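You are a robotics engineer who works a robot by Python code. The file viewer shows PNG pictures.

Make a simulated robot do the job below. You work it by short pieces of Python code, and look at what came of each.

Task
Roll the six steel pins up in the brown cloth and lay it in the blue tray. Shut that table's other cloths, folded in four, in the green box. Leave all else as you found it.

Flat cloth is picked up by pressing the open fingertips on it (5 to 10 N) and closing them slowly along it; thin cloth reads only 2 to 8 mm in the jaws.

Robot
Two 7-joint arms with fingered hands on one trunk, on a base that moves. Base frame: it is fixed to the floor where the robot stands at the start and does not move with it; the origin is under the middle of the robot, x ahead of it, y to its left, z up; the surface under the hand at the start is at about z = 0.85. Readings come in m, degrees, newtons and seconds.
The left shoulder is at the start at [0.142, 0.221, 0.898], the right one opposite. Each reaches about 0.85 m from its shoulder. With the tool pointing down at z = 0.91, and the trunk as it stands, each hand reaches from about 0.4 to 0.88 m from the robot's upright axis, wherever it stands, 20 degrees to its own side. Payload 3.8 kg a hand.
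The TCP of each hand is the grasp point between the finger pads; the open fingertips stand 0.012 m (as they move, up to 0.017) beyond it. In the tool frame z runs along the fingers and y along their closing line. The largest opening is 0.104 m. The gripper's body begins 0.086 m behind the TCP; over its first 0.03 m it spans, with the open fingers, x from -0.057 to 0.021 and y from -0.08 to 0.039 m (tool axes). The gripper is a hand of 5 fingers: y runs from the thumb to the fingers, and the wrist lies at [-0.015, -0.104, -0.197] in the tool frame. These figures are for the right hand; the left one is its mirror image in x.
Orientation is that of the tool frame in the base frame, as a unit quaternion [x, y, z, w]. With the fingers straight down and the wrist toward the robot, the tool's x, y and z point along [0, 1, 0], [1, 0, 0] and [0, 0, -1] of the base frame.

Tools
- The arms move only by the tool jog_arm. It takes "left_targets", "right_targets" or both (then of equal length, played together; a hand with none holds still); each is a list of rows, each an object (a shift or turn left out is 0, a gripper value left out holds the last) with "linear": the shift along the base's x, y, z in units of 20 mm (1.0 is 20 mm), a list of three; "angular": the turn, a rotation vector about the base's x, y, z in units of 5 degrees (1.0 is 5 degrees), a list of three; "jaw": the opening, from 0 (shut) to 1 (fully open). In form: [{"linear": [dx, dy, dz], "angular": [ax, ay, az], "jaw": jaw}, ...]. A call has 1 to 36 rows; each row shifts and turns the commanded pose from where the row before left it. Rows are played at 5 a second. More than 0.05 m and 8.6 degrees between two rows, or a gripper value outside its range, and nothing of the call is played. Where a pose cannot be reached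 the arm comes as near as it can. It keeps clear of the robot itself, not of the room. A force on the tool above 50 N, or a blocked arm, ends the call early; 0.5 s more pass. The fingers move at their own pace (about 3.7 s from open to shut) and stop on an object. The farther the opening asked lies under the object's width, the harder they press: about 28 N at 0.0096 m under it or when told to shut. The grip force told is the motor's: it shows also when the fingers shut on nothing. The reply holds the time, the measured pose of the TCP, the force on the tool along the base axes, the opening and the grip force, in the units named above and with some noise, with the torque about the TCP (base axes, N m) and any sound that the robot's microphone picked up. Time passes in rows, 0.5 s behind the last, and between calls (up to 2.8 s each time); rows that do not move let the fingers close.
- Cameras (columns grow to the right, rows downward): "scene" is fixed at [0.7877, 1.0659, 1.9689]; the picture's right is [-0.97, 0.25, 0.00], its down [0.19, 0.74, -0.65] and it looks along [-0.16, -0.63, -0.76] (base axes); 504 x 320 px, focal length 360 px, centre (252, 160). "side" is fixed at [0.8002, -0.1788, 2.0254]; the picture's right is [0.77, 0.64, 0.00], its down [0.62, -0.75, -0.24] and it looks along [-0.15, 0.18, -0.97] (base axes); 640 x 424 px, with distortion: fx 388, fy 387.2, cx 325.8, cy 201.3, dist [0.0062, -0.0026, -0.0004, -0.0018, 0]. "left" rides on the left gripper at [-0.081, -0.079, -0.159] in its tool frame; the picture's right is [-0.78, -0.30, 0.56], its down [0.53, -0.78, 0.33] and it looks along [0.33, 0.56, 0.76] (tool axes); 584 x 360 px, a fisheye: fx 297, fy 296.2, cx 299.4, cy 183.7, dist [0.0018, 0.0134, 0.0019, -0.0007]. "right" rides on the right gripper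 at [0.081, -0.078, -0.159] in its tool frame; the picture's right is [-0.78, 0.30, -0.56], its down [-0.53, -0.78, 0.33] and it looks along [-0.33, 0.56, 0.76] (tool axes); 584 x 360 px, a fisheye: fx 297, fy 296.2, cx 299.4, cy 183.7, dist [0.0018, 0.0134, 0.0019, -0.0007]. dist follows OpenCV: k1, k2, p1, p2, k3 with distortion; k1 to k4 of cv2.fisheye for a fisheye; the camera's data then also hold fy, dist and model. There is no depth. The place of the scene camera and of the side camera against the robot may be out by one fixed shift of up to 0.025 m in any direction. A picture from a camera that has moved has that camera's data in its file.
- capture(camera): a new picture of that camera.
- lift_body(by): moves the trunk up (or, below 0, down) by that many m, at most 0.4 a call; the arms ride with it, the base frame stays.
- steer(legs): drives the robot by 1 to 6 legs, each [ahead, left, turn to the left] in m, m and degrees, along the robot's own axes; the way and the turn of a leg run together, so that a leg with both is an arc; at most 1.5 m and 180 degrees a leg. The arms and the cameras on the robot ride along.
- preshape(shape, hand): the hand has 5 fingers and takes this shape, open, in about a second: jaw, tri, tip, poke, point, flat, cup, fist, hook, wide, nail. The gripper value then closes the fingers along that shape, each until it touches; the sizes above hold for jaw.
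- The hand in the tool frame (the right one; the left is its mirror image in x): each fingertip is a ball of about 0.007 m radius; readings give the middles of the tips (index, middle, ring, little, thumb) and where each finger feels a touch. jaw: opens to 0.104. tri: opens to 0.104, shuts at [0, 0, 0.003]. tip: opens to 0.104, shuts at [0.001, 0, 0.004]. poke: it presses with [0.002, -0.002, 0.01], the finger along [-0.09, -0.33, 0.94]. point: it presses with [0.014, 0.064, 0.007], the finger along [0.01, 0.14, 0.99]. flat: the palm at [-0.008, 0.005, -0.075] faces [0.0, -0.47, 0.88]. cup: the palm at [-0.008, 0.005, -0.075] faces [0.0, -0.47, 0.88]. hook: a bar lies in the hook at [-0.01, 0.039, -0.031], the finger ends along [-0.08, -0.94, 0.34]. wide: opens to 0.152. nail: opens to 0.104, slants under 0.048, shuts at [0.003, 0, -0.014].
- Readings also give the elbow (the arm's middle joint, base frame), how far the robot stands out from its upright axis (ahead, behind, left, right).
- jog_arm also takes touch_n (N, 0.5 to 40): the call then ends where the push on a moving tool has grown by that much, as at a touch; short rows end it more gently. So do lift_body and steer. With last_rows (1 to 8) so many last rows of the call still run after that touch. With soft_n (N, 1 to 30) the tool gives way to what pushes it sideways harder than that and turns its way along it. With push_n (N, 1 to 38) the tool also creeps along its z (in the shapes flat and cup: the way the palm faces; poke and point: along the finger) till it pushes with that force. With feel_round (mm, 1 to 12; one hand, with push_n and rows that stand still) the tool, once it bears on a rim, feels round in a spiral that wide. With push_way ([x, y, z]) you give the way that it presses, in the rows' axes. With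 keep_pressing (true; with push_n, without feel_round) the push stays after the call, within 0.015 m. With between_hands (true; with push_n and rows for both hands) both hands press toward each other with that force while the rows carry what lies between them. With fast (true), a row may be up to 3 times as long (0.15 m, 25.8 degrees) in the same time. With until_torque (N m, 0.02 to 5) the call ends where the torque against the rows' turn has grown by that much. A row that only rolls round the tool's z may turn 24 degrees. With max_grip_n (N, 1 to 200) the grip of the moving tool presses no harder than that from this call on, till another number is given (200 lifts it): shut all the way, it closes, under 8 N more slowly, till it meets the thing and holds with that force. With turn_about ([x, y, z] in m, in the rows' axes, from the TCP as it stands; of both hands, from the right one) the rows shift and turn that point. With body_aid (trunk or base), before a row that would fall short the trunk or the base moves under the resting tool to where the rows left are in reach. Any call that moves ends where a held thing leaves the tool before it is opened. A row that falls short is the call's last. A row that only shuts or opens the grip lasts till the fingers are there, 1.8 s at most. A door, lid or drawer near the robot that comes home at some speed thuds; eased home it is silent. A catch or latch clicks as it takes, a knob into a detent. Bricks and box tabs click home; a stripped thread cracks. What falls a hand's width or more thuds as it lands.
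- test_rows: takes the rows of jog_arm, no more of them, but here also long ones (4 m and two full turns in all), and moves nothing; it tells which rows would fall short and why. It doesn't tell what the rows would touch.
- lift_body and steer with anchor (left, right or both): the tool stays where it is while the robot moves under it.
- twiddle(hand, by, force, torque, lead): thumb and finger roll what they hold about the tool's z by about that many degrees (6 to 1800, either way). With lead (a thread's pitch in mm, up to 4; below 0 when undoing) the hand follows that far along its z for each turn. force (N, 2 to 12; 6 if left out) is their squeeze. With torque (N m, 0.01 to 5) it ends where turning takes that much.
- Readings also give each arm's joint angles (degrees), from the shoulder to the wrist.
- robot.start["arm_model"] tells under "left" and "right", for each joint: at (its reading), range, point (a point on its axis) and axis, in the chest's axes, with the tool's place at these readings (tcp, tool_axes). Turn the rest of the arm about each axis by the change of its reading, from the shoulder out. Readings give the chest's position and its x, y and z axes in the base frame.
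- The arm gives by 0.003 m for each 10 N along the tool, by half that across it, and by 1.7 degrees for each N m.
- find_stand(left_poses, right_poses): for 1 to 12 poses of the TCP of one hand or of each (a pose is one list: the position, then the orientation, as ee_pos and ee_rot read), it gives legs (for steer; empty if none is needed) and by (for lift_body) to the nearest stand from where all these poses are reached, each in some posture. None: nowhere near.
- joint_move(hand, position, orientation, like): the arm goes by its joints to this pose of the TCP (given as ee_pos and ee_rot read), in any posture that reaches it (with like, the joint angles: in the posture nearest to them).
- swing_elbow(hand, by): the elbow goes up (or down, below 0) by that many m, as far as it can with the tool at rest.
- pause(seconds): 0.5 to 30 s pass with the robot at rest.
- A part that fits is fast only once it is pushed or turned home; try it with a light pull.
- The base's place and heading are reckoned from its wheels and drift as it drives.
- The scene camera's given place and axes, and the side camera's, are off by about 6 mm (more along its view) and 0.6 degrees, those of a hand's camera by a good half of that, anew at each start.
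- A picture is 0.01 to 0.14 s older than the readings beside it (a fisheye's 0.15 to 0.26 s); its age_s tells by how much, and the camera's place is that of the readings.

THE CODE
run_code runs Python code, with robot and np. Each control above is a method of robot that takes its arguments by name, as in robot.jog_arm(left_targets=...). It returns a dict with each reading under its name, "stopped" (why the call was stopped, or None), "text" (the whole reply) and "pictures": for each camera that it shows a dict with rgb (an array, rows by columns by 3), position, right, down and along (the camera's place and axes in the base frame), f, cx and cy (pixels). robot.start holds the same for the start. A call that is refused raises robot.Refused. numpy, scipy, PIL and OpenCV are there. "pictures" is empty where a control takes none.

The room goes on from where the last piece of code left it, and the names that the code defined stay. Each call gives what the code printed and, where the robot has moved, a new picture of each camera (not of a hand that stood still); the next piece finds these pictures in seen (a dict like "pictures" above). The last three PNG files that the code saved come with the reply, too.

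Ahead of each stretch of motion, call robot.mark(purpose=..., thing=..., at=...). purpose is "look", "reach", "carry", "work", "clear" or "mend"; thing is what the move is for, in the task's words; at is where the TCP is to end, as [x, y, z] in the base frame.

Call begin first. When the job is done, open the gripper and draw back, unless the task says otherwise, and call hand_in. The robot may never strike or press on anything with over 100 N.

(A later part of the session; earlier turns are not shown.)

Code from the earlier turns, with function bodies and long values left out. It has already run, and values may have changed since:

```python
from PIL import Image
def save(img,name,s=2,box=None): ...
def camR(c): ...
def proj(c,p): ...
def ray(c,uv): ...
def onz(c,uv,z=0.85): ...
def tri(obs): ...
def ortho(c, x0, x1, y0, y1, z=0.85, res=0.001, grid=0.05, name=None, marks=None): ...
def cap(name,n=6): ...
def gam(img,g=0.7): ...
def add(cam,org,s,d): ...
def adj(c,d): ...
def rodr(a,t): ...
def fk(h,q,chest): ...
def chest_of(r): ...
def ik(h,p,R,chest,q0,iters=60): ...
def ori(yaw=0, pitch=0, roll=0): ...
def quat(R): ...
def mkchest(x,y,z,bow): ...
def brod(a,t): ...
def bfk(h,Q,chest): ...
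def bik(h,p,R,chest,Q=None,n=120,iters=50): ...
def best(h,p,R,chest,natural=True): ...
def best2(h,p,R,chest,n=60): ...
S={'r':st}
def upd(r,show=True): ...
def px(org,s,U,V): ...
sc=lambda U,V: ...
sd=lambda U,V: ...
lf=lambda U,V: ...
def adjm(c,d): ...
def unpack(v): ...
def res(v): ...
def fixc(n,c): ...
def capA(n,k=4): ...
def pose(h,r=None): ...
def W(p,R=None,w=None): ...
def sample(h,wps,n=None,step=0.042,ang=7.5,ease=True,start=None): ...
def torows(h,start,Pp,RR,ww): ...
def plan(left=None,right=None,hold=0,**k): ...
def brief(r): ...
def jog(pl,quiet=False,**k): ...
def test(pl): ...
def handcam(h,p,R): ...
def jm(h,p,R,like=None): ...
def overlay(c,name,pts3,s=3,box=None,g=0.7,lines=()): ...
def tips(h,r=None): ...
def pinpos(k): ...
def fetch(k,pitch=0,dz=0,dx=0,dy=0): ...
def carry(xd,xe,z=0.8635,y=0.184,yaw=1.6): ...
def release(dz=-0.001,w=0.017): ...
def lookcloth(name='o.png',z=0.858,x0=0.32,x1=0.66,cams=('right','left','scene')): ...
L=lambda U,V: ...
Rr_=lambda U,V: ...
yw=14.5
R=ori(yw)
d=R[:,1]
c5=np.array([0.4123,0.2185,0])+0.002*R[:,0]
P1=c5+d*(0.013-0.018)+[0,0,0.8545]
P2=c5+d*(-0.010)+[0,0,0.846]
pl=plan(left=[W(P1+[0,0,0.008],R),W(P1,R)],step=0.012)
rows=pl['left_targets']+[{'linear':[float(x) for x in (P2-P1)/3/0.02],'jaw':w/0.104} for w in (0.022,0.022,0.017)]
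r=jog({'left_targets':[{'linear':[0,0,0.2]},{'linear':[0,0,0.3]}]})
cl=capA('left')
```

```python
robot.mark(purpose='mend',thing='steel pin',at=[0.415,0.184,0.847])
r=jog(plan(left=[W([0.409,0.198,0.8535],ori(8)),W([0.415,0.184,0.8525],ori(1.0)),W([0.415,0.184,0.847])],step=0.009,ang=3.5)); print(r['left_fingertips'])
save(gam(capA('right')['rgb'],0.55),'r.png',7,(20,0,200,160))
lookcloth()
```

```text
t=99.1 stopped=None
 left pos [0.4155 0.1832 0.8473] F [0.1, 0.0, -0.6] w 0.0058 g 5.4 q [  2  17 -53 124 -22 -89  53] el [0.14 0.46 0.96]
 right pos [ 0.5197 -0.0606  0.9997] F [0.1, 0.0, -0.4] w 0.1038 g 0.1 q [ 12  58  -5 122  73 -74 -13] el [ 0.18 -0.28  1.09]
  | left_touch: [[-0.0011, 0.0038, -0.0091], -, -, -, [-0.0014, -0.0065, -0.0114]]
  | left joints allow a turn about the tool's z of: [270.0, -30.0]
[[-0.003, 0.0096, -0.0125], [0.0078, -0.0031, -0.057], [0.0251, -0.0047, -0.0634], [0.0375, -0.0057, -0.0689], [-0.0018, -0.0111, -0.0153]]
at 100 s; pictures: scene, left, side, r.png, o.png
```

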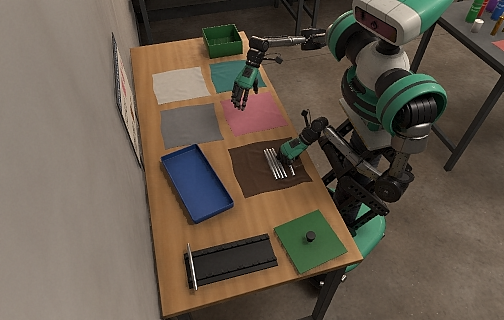

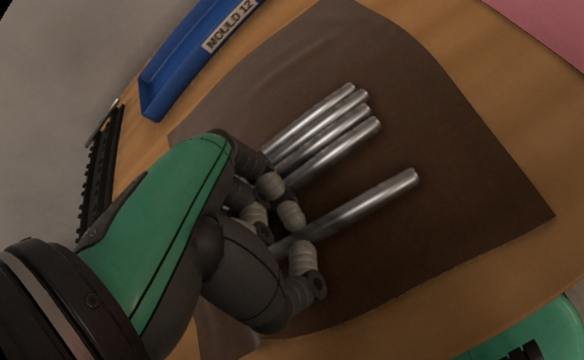

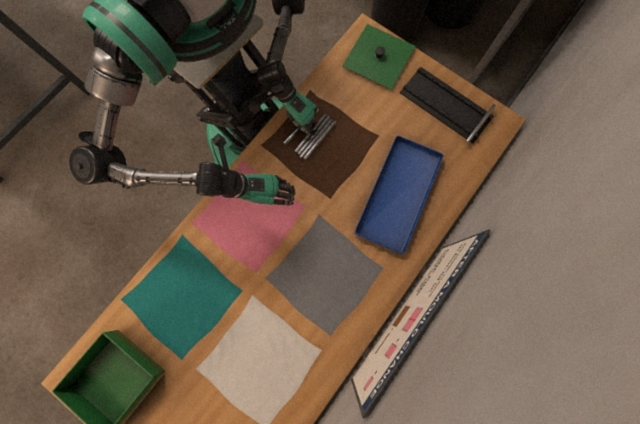

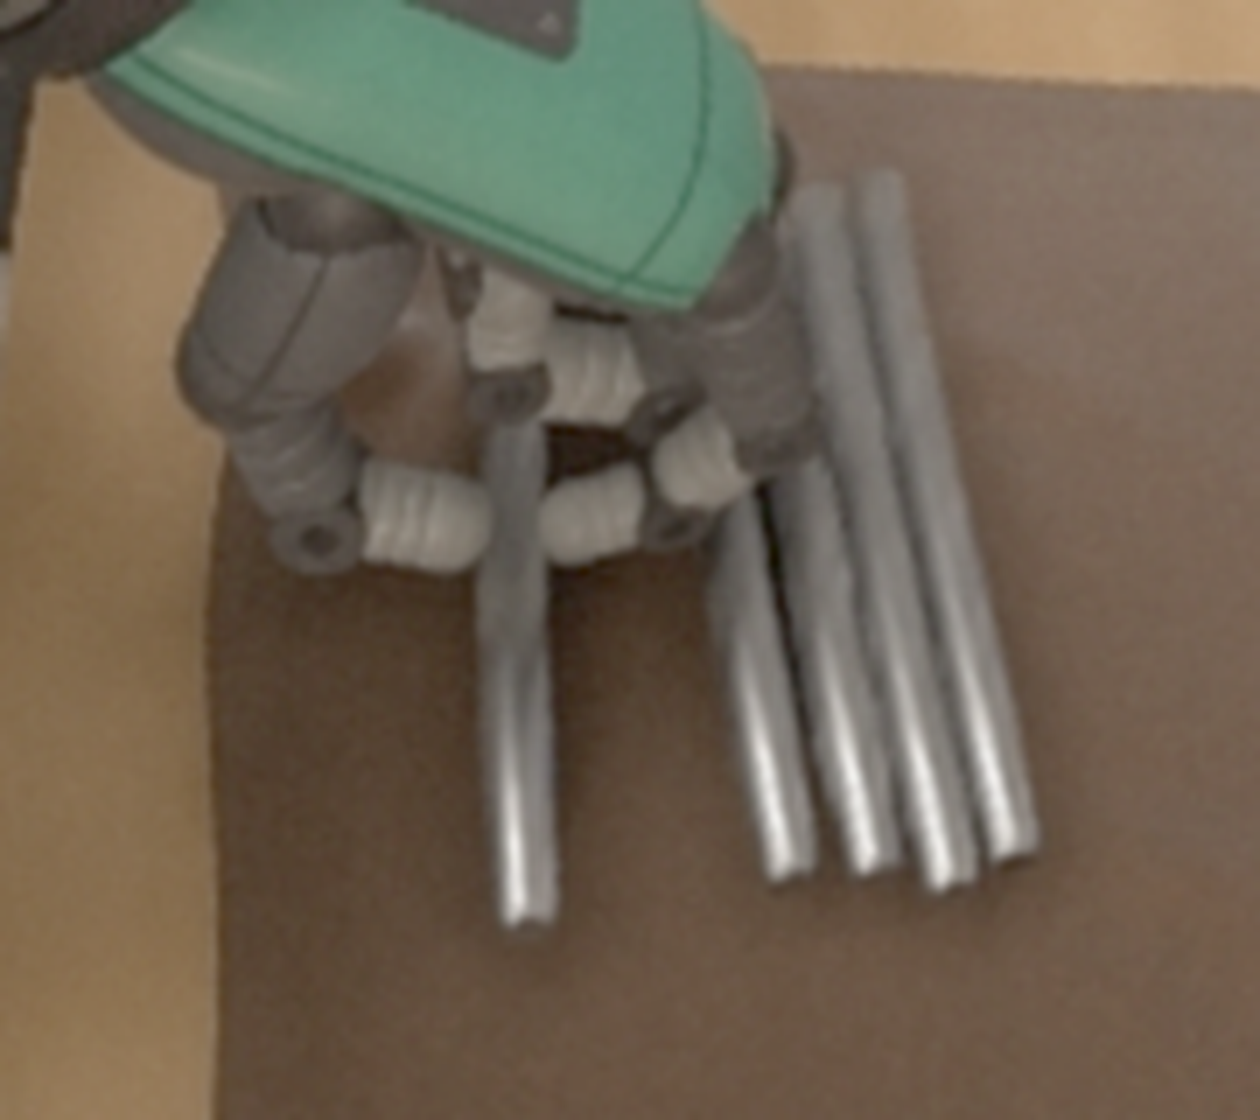

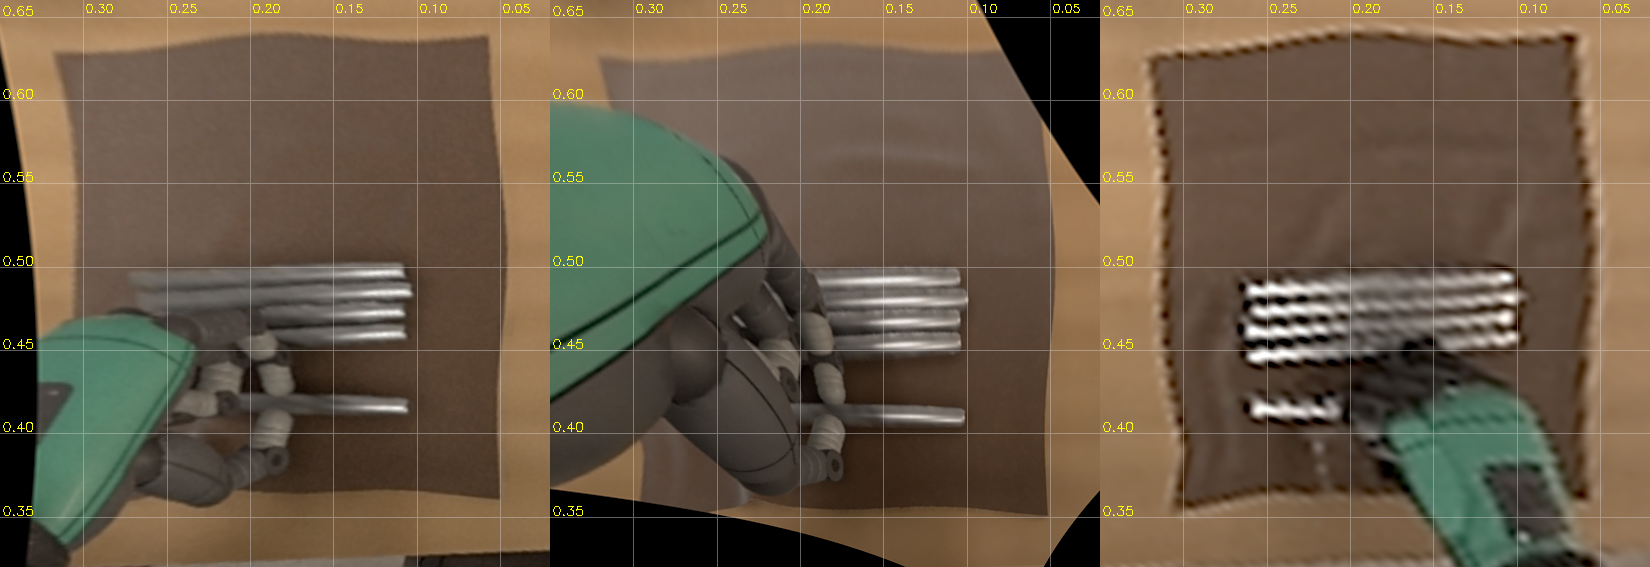

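```python
robot.mark(purpose='clear',thing='steel pin',at=[0.45,0.23,0.91])
rows=[{'linear':[0,0,-0.08],'jaw':0.013/0.104},{'jaw':0.018/0.104},{'linear':[0,0,0.4]},{'linear':[0.2,0.3,1.0]},{'linear':[1.2,1.4,1.2]},{'linear':[1.2,1.2,0.5]}]
r=jog({'left_targets':rows},quiet=True)
r=robot.preshape(shape='jaw',hand='left'); S['r']=r
r=fetch(5,pitch=26,dx=0.001,dz=0.0018)
```

```text
t=108.9 stopped=None
 left pos [0.8555 0.5506 0.8789] F [1.2, -0.1, 0.8] w 0.0056 g 7.9 q [ 58  20 -24  23  60 -16 -31] el [0.37 0.49 1.11]
 right pos [ 0.52   -0.0605  0.9996] F [0.1, 0.2, -0.1] w 0.1038 g 0.2 q [ 12  58  -5 122  73 -74 -13] el [ 0.18 -0.28  1.09]
  | left_mean force: [0.95, -0.19, 1.32]
  | left_touch: [[-0.0068, 0.0034, 0.0023], [0.0107, 0.002, 0.0013], [0.0269, 0.0044, 0.0003], -, [0.0005, -0.0085, 0.0019]]
  | right_mean force: [0.04, 0.25, -0.06]
  | left joints allow a turn about the tool's z of: [0.0, 0.0]
[[-0.0061, 0.0082, 0.0043], [0.0114, 0.0089, 0.004], [0.0275, 0.0087, -0.0005], [0.0428, 0.0044, -0.0124], [0.0006, -0.0142, 0.003]]
at 109 s; pictures: scene, left, side
```

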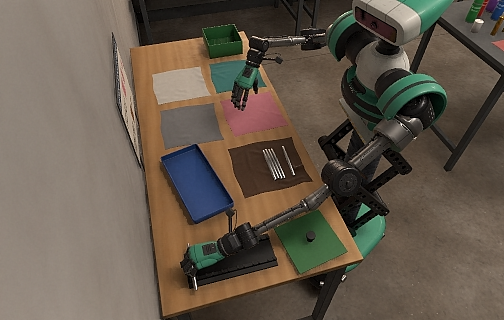

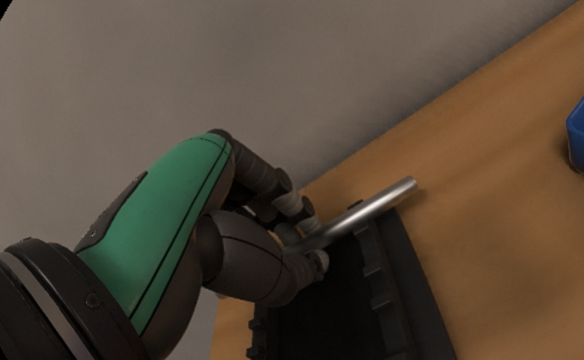

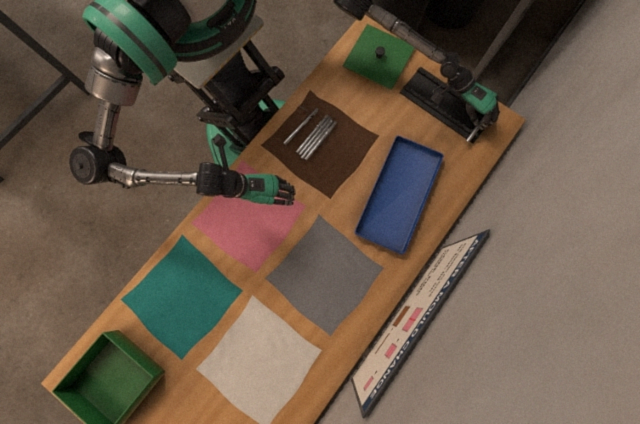

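```python
robot.mark(purpose='carry',thing='steel pin',at=[0.414,0.185,0.8635])
p,R=pose('left'); e=np.array([0.383,0.185,0.8635])
pl=plan(left=[W(p+[-0.003,0,0.018]),W(p+[-0.015,-0.012,0.036]),W(p*0.75+e*0.25+[0,0,0.052],ori(1,17)),W([0.41,0.21,0.90],ori(-1)),W([0.383,0.185,0.883])],step=0.036)
test(pl); r=jog(pl); print(r['left_fingertips']); lookcloth()
```

```text
every row is in reach
left fingertips at the last pose, as now bent (base frame): [[0.391, 0.179, 0.88], [0.392, 0.196, 0.88], [0.392, 0.212, 0.884], [0.388, 0.228, 0.896], [0.369, 0.185, 0.88]]
t=113.4 stopped=None
 left pos [0.3833 0.1849 0.8838] F [0.3, -0.4, -0.8] w 0.0065 g 7.9 q [  2  19 -57 133 -22 -96  53] el [0.14 0.47 0.96]
 right pos [ 0.5198 -0.0605  0.9997] F [0.1, 0.0, 0.0] w 0.1038 g 0.0 q [ 12  58  -5 122  73 -74 -13] el [ 0.18 -0.28  1.09]
  | left_touch: [[-0.0055, 0.0034, 0.0019], [0.0109, 0.0029, 0.002], [0.028, 0.0031, -0.0001], -, [-0.0002, -0.0077, 0.002]]
  | left joints allow a turn about the tool's z of: [280.0, -30.0]
[[-0.0061, 0.0082, 0.0043], [0.0111, 0.0087, 0.0023], [0.0283, 0.0086, -0.0003], [0.0428, 0.0044, -0.0124], [0.0006, -0.0142, 0.003]]
at 113 s; pictures: scene, left, side, o.png
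```

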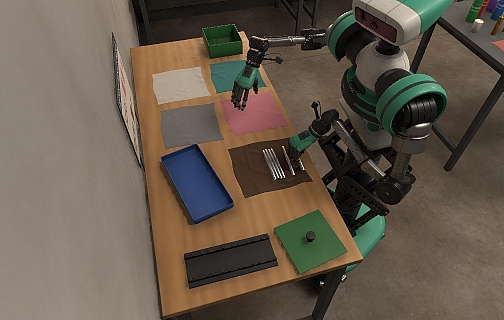

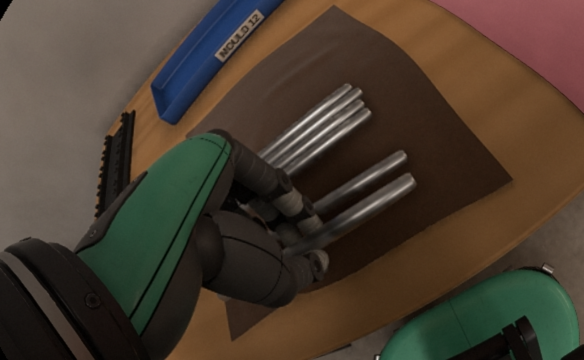

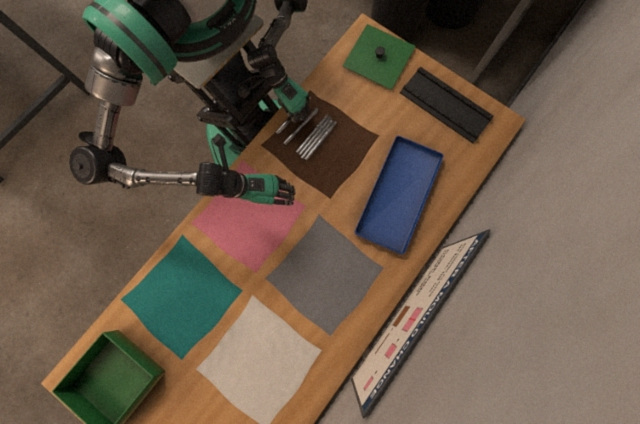

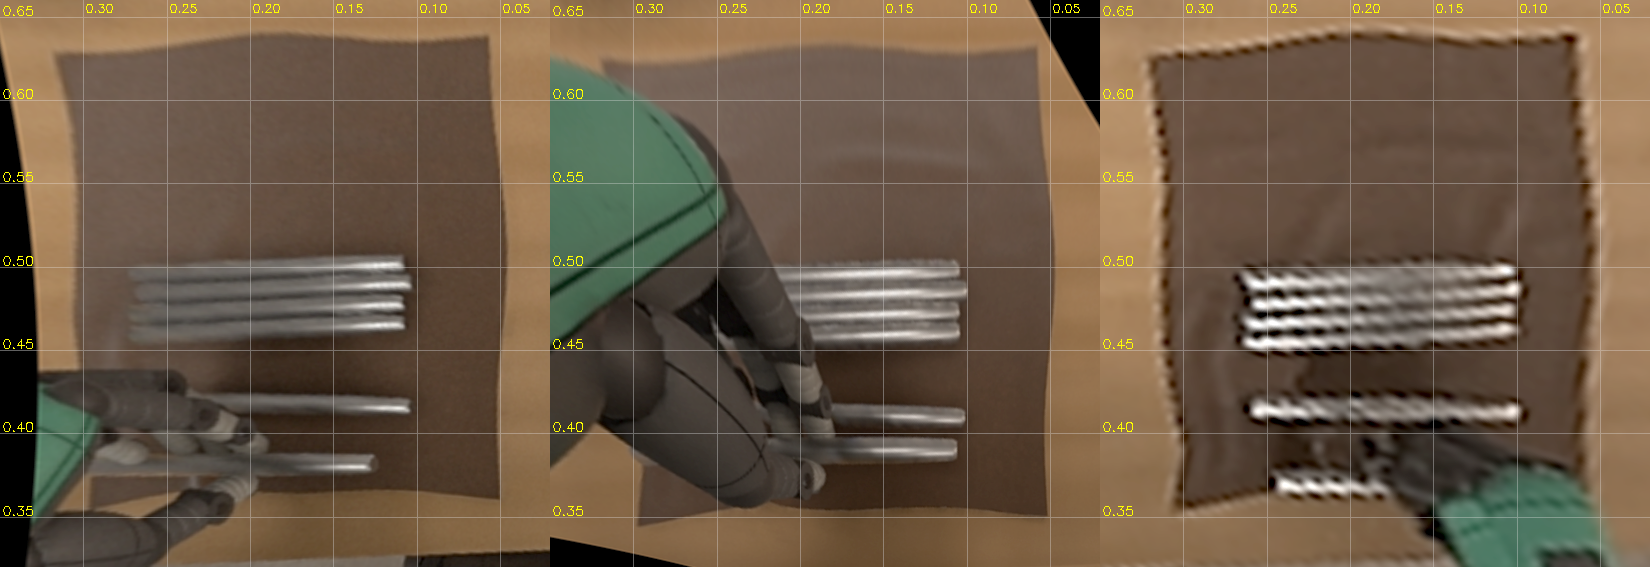

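```python
rows=[{'linear':[0,0,-0.5],'angular':[0,0,0.2]},{'linear':[0,0,-0.3]},{'linear':[0,0,-0.13]}]+[{'linear':[0.27,0,0]}]*7
r=jog({'left_targets':rows})
if not r['stopped']:
    r=release(dz=-0.002); lookcloth()
```

```text
t=115.7 stopped=None
 left pos [0.42   0.1852 0.8665] F [-1.0, 0.1, 2.4] w 0.0065 g 8.0 q [  5  17 -53 127 -19 -92  52] el [0.15 0.47 0.96]
 right pos [ 0.5196 -0.0606  0.9997] F [0.0, 0.1, 0.0] w 0.1038 g 0.2 q [ 12  58  -5 122  73 -74 -13] el [ 0.18 -0.28  1.09]
  | left_touch: [[-0.006, 0.0028, 0.0025], [0.0109, 0.0088, 0.0029], [0.0262, 0.002, -0.0003], -, [0.0001, -0.0087, 0.0009]]
  | left joints allow a turn about the tool's z of: [260.0, -50.0]
at 118 s; pictures: scene, left, side, o.png
```

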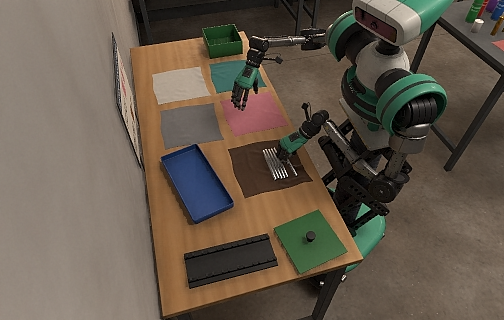

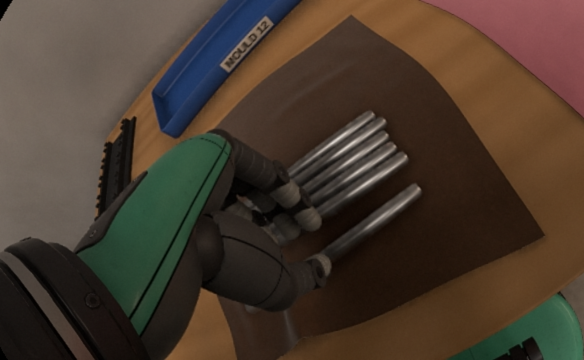

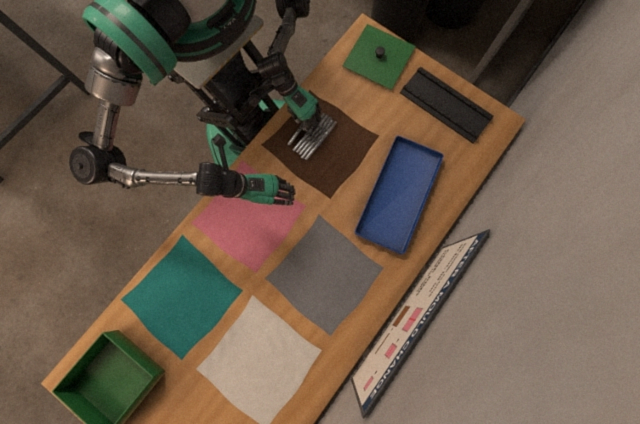

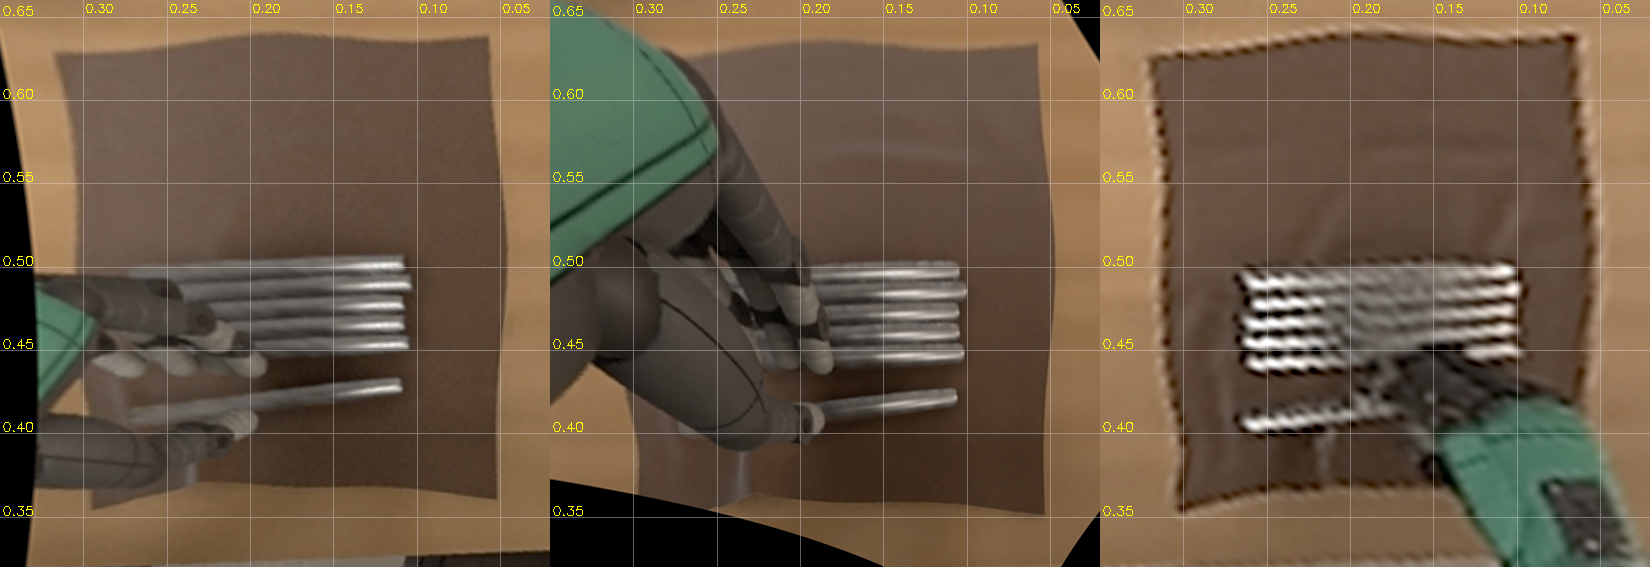

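```python
robot.mark(purpose='reach',thing='brown cloth',at=[0.388,0.283,0.861])
r=robot.steer(legs=[[-0.13,0,0]],anchor='left'); S['r']=r; brief(r); print(r['robot x, y, heading'],r['chest position'])
pl=plan(left=[W([0.395,0.27,0.895],ori(-12),0.03),W([0.388,0.283,0.875])],right=[W([0.39,0.06,0.92],ori(12),0.03),W([0.39,0.083,0.875])])
test(pl)
ch=chest_of(S['r'])
for h,p,R in [('left',[0.388,0.283,0.861],ori(-12)),('right',[0.39,0.083,0.861],ori(12)),('left',[0.46,0.283,0.92],ori(-12,-15)),('left',[0.52,0.283,0.87],ori(-12,-35))]: print(best(h,p,R,ch))
lookcloth()
```

```text
t=121.3 stopped=None
 left pos [0.4213 0.184  0.8853] F [0.4, -0.2, 0.4] w 0.0175 g 0.1 q [ 20   9 -43 108  -8 -88  44] el [0.1  0.43 0.97]
 right pos [ 0.39   -0.0609  0.9996] F [0.2, 0.1, -0.3] w 0.1038 g 0.1 q [ 12  58  -5 122  73 -74 -13] el [ 0.05 -0.29  1.09]
[-0.0289, 0.1791, -0.3] [-0.0453, 0.1815, 1.2486]
every row is in reach
left fingertips at the last pose, as now bent (base frame): [[0.403, 0.274, 0.871], [0.405, 0.291, 0.871], [0.41, 0.307, 0.875], [0.415, 0.321, 0.887], [0.372, 0.287, 0.872]]
right fingertips at the last pose, as now bent (base frame): [[0.446, 0.101, 0.872], [0.45, 0.085, 0.871], [0.455, 0.068, 0.875], [0.455, 0.053, 0.894], [0.332, 0.071, 0.873]]
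(array([  7.,  27., -31., 121.,   9., -75.,  29.]), 23, array([0.04, 0.52, 0.98]))
(array([ 52.,  51., -81., 120.,  23., -65.,  67.]), 24, array([ 0.15, -0.25,  1.11]))
(array([ 78.,  42., -89., 100.,  60., -68.,  52.]), 44, array([0.23, 0.57, 1.19]))
(array([ 79.,  16., -94.,  50.,  83., -74.,  24.]), 39, array([0.28, 0.45, 1.18]))
at 121 s; pictures: scene, right, side, o.png
```

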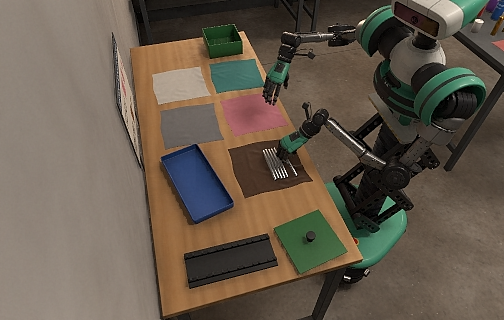

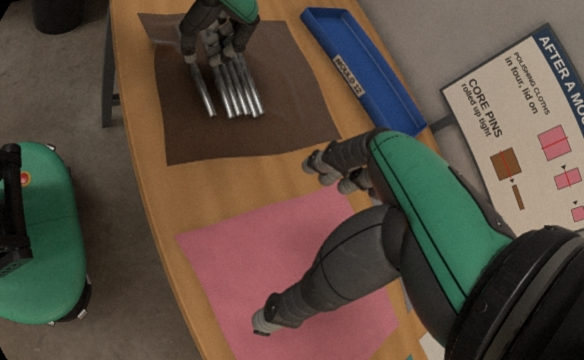

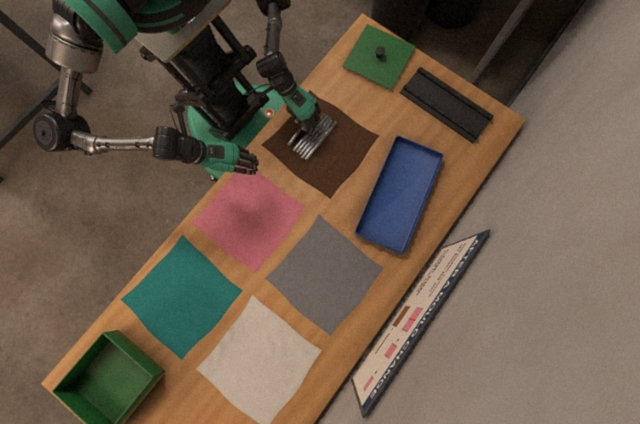

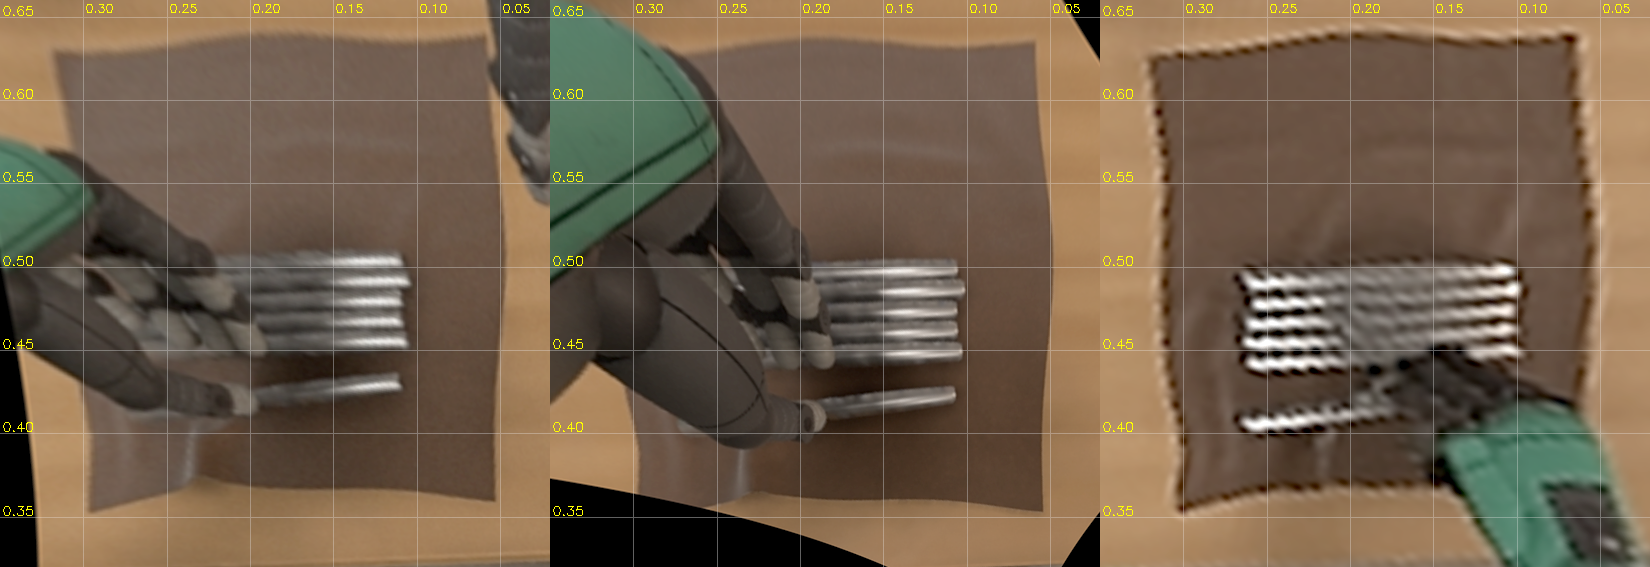

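```python
robot.mark(purpose='reach',thing='brown cloth',at=[0.381,0.287,0.861])
pl=plan(left=[W([0.39,0.275,0.89],ori(-12),0.03),W([0.381,0.287,0.872])],right=[W([0.39,0.06,0.915],ori(12),0.03),W([0.392,0.083,0.873])],n=12)
r=jog(pl)
def tipmarks(h,z=0.853): return [[t[0],t[1],z] for t in tips(h)]
cl=capA('left'); cr=capA('right')
a=ortho(cl,0.33,0.53,0.16,0.34,z=0.854,res=0.0003,grid=0.02,marks=tipmarks('left')); b=ortho(cr,0.33,0.53,0.02,0.20,z=0.854,res=0.0003,grid=0.02,marks=tipmarks('right'))
Image.fromarray(gam(np.hstack([a,b]))).save('o.png')
```

```text
t=124.4 stopped=None
 left pos [0.3811 0.2871 0.8722] F [0.2, -0.3, 0.9] w 0.0301 g 0.1 q [  8  31 -32 124  11 -76  32] el [0.04 0.54 0.99]
 right pos [0.392  0.083  0.8727] F [0.4, 0.3, 0.2] w 0.0288 g 0.0 q [ 14  33 -37 121  13 -76  35] el [ 0.07 -0.18  1.  ]
  | left joints allow a turn about the tool's z of: [220.0, -80.0]
  | right joints allow a turn about the tool's z of: [80.0, -220.0]
at 124 s; pictures: scene, right, left, side, o.png
```

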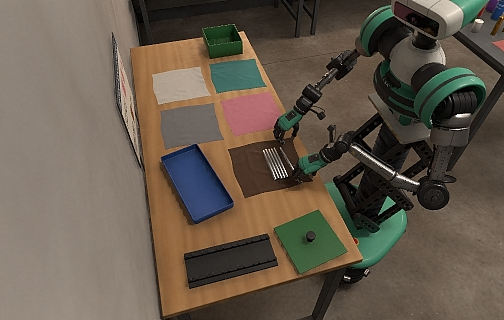

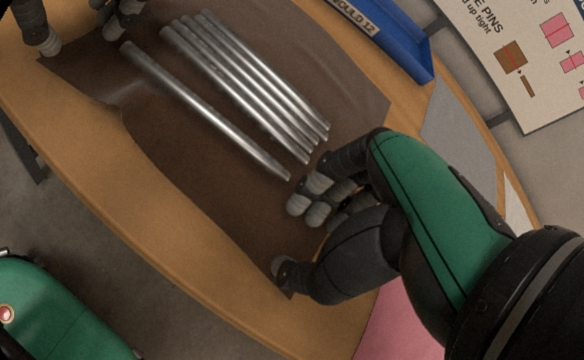

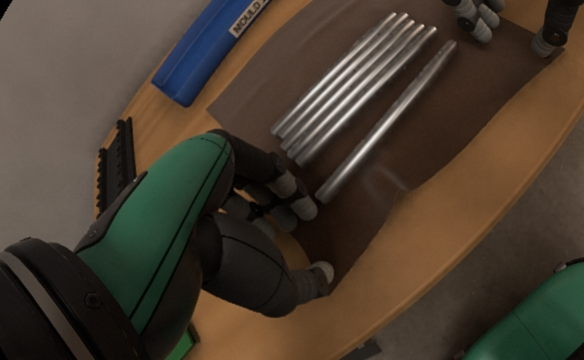

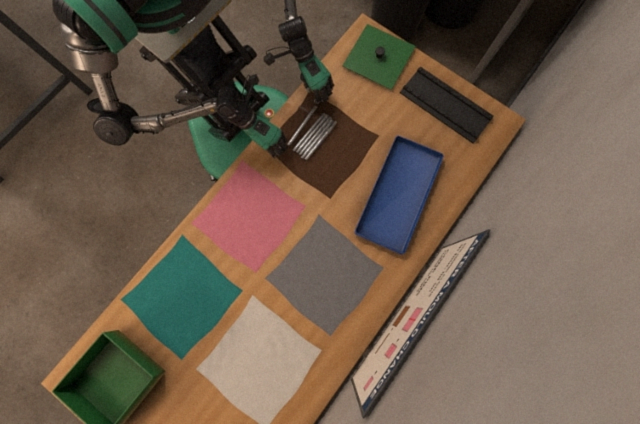

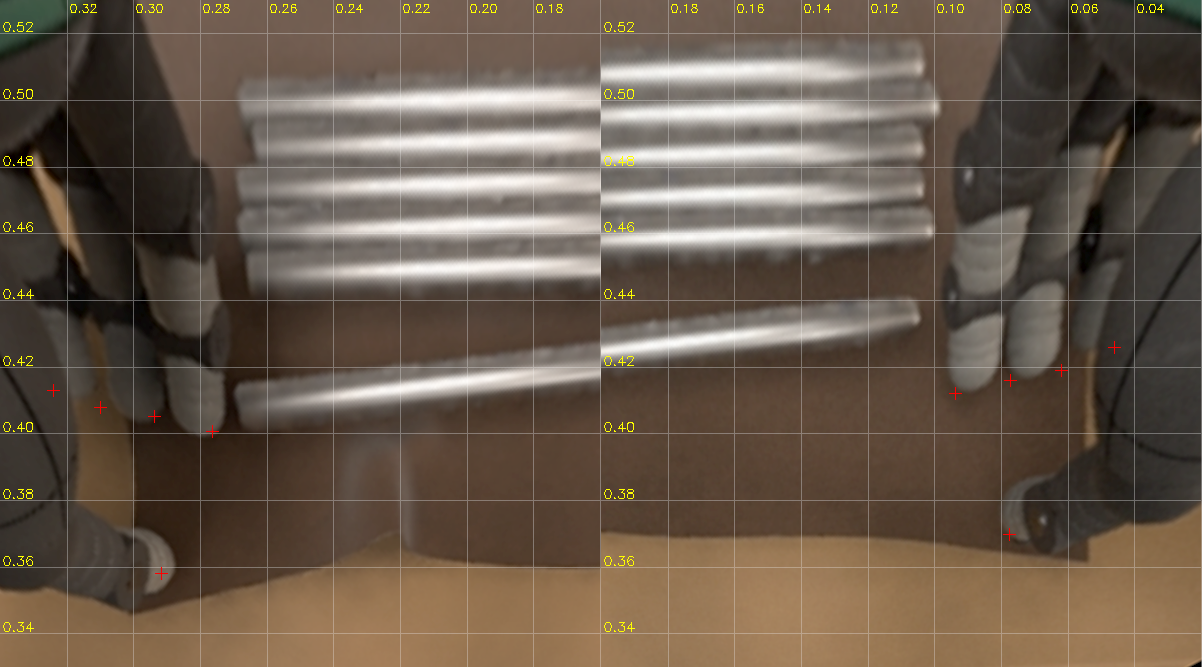

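```python
robot.mark(purpose='reach',thing='brown cloth',at=[0.380,0.287,0.860])
pl={'left_targets':[{'linear':[-0.05,0,-0.3]},{'linear':[0,0,-0.15]}]+[{'linear':[0,0,0]}]*5,'right_targets':[{'linear':[0.1,0,-0.3]},{'linear':[0,0,-0.15]}]+[{'linear':[0,0,0]}]*5}
r=jog(pl,push_n=6); print(r['left_fingertips'],r['right_fingertips'])
```

```text
t=126.1 stopped=None
 left pos [0.3798 0.287  0.8616] F [0.3, -0.5, 5.4] w 0.0298 g 0.1 q [  7  31 -33 123  10 -74  32] el [0.04 0.54 0.99]
 right pos [0.3946 0.0836 0.8649] F [-0.6, -0.8, 6.5] w 0.0297 g 0.0 q [ 14  32 -38 120  12 -74  35] el [ 0.07 -0.18  1.  ]
  | left_mean force: [-0.08, -0.28, 5.03]
  | right_mean force: [-0.42, 0.11, 7.65]
  | left joints allow a turn about the tool's z of: [220.0, -90.0]
  | right joints allow a turn about the tool's z of: [90.0, -220.0]
[[-0.0062, 0.0215, 0.0044], [0.0116, 0.0222, 0.0043], [0.028, 0.0215, -0.0007], [0.0429, 0.0236, -0.0113], [-0.0004, -0.0233, 0.0026]] [[0.0063, 0.0221, 0.0036], [-0.0107, 0.0223, 0.0034], [-0.0262, 0.022, -0.0004], [-0.0433, 0.0252, -0.0118], [-0.0004, -0.0228, 0.0026]]
at 126 s; pictures: scene, right, left, side
```

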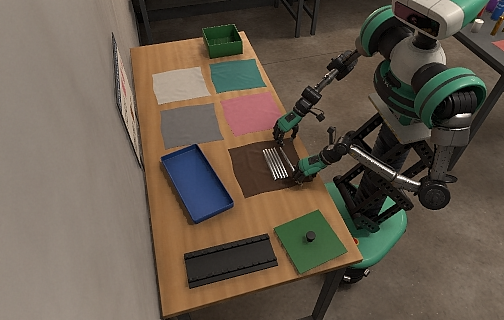

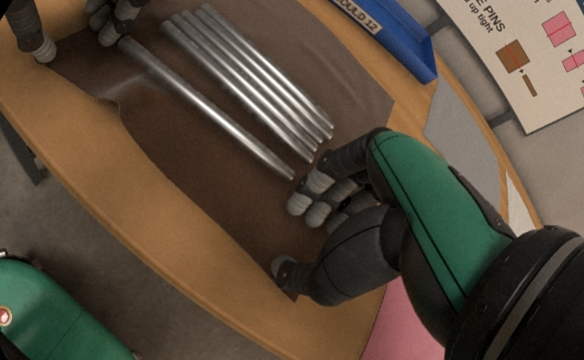

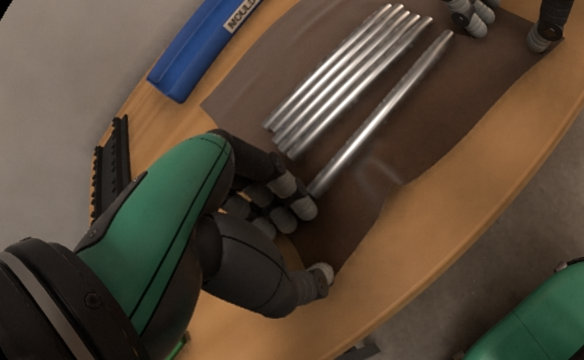

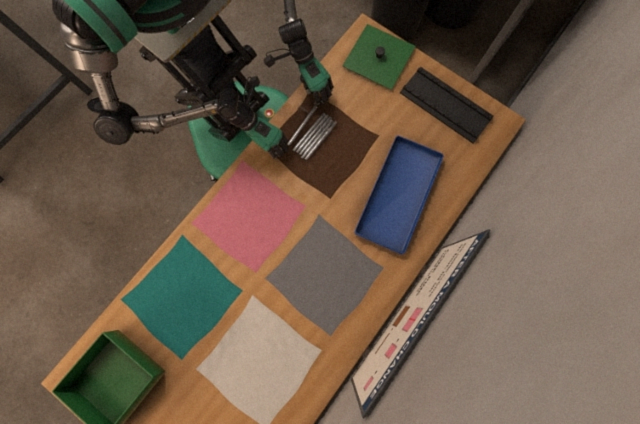

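```python
def pinch_rows(h,w0,shift=0.45,pitch=2.0,dw=0.005,tail=2):
    p,R=pose(h); d=R[:,1]*[1,1,0]; d/=np.linalg.norm(d); ax=np.cross(d,[0,0,1])
    n=int(round(w0/dw)); rows=[]
    for i in range(n):
        row={'linear':[float(x) for x in d*shift*w0/n/0.02],'jaw':max(0.0,w0*(1-(i+1)/n))/0.104}
        if i==0: row['angular']=[float(x) for x in ax*pitch/5]
        rows.append(row)
    return rows+[{'linear':[0,0,0],'jaw':0.0}]*tail
robot.mark(purpose='work',thing='brown cloth',at=[0.394,0.284,0.861])
r=jog({'left_targets':pinch_rows('left',0.03),'right_targets':pinch_rows('right',0.03)},push_n=6,max_grip_n=25); print(r['left_fingertips'],r['right_fingertips'])
def two(name='lr.png',s=2.6,g=0.55):
    a=capA('left',3); b=capA('right',3)
    save(gam(a['rgb'],g),'l.png',s*1.3,(170,0,584,360)); save(gam(b['rgb'],g),'r.png',s*1.3,(0,0,414,360)); return a,b
cl,cr=two()
```

```text
t=128.3 stopped=None
 left pos [0.393  0.2835 0.8605] F [-0.5, -0.8, 6.9] w 0.0042 g 24.7 q [  8  30 -33 121   9 -72  32] el [0.05 0.53 0.99]
 right pos [0.4067 0.0868 0.8651] F [-1.1, 0.9, 5.8] w 0.0000 g 24.5 q [ 14  31 -38 118  11 -72  35] el [ 0.07 -0.18  1.  ]
  | left_mean force: [-0.65, 0.16, 6.67]
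  | right_mean force: [-1.45, 0.65, 8.31]
  | left joints allow a turn about the tool's z of: [220.0, -90.0]
  | right joints allow a turn about the tool's z of: [90.0, -220.0]
[[-0.0051, 0.0088, 0.0045], [0.0121, 0.0058, 0.0023], [0.0277, 0.0042, 0.0011], [0.0432, 0.006, -0.0126], [-0.0007, 0.0043, -0.0024]] [[0.0053, 0.0062, 0.005], [-0.0094, 0.0011, 0.0045], [-0.0272, -0.0005, 0.0011], [-0.044, 0.002, -0.0123], [-0.0013, -0.0008, 0.0031]]
at 128 s; pictures: scene, right, left, side, l.png, r.png
```

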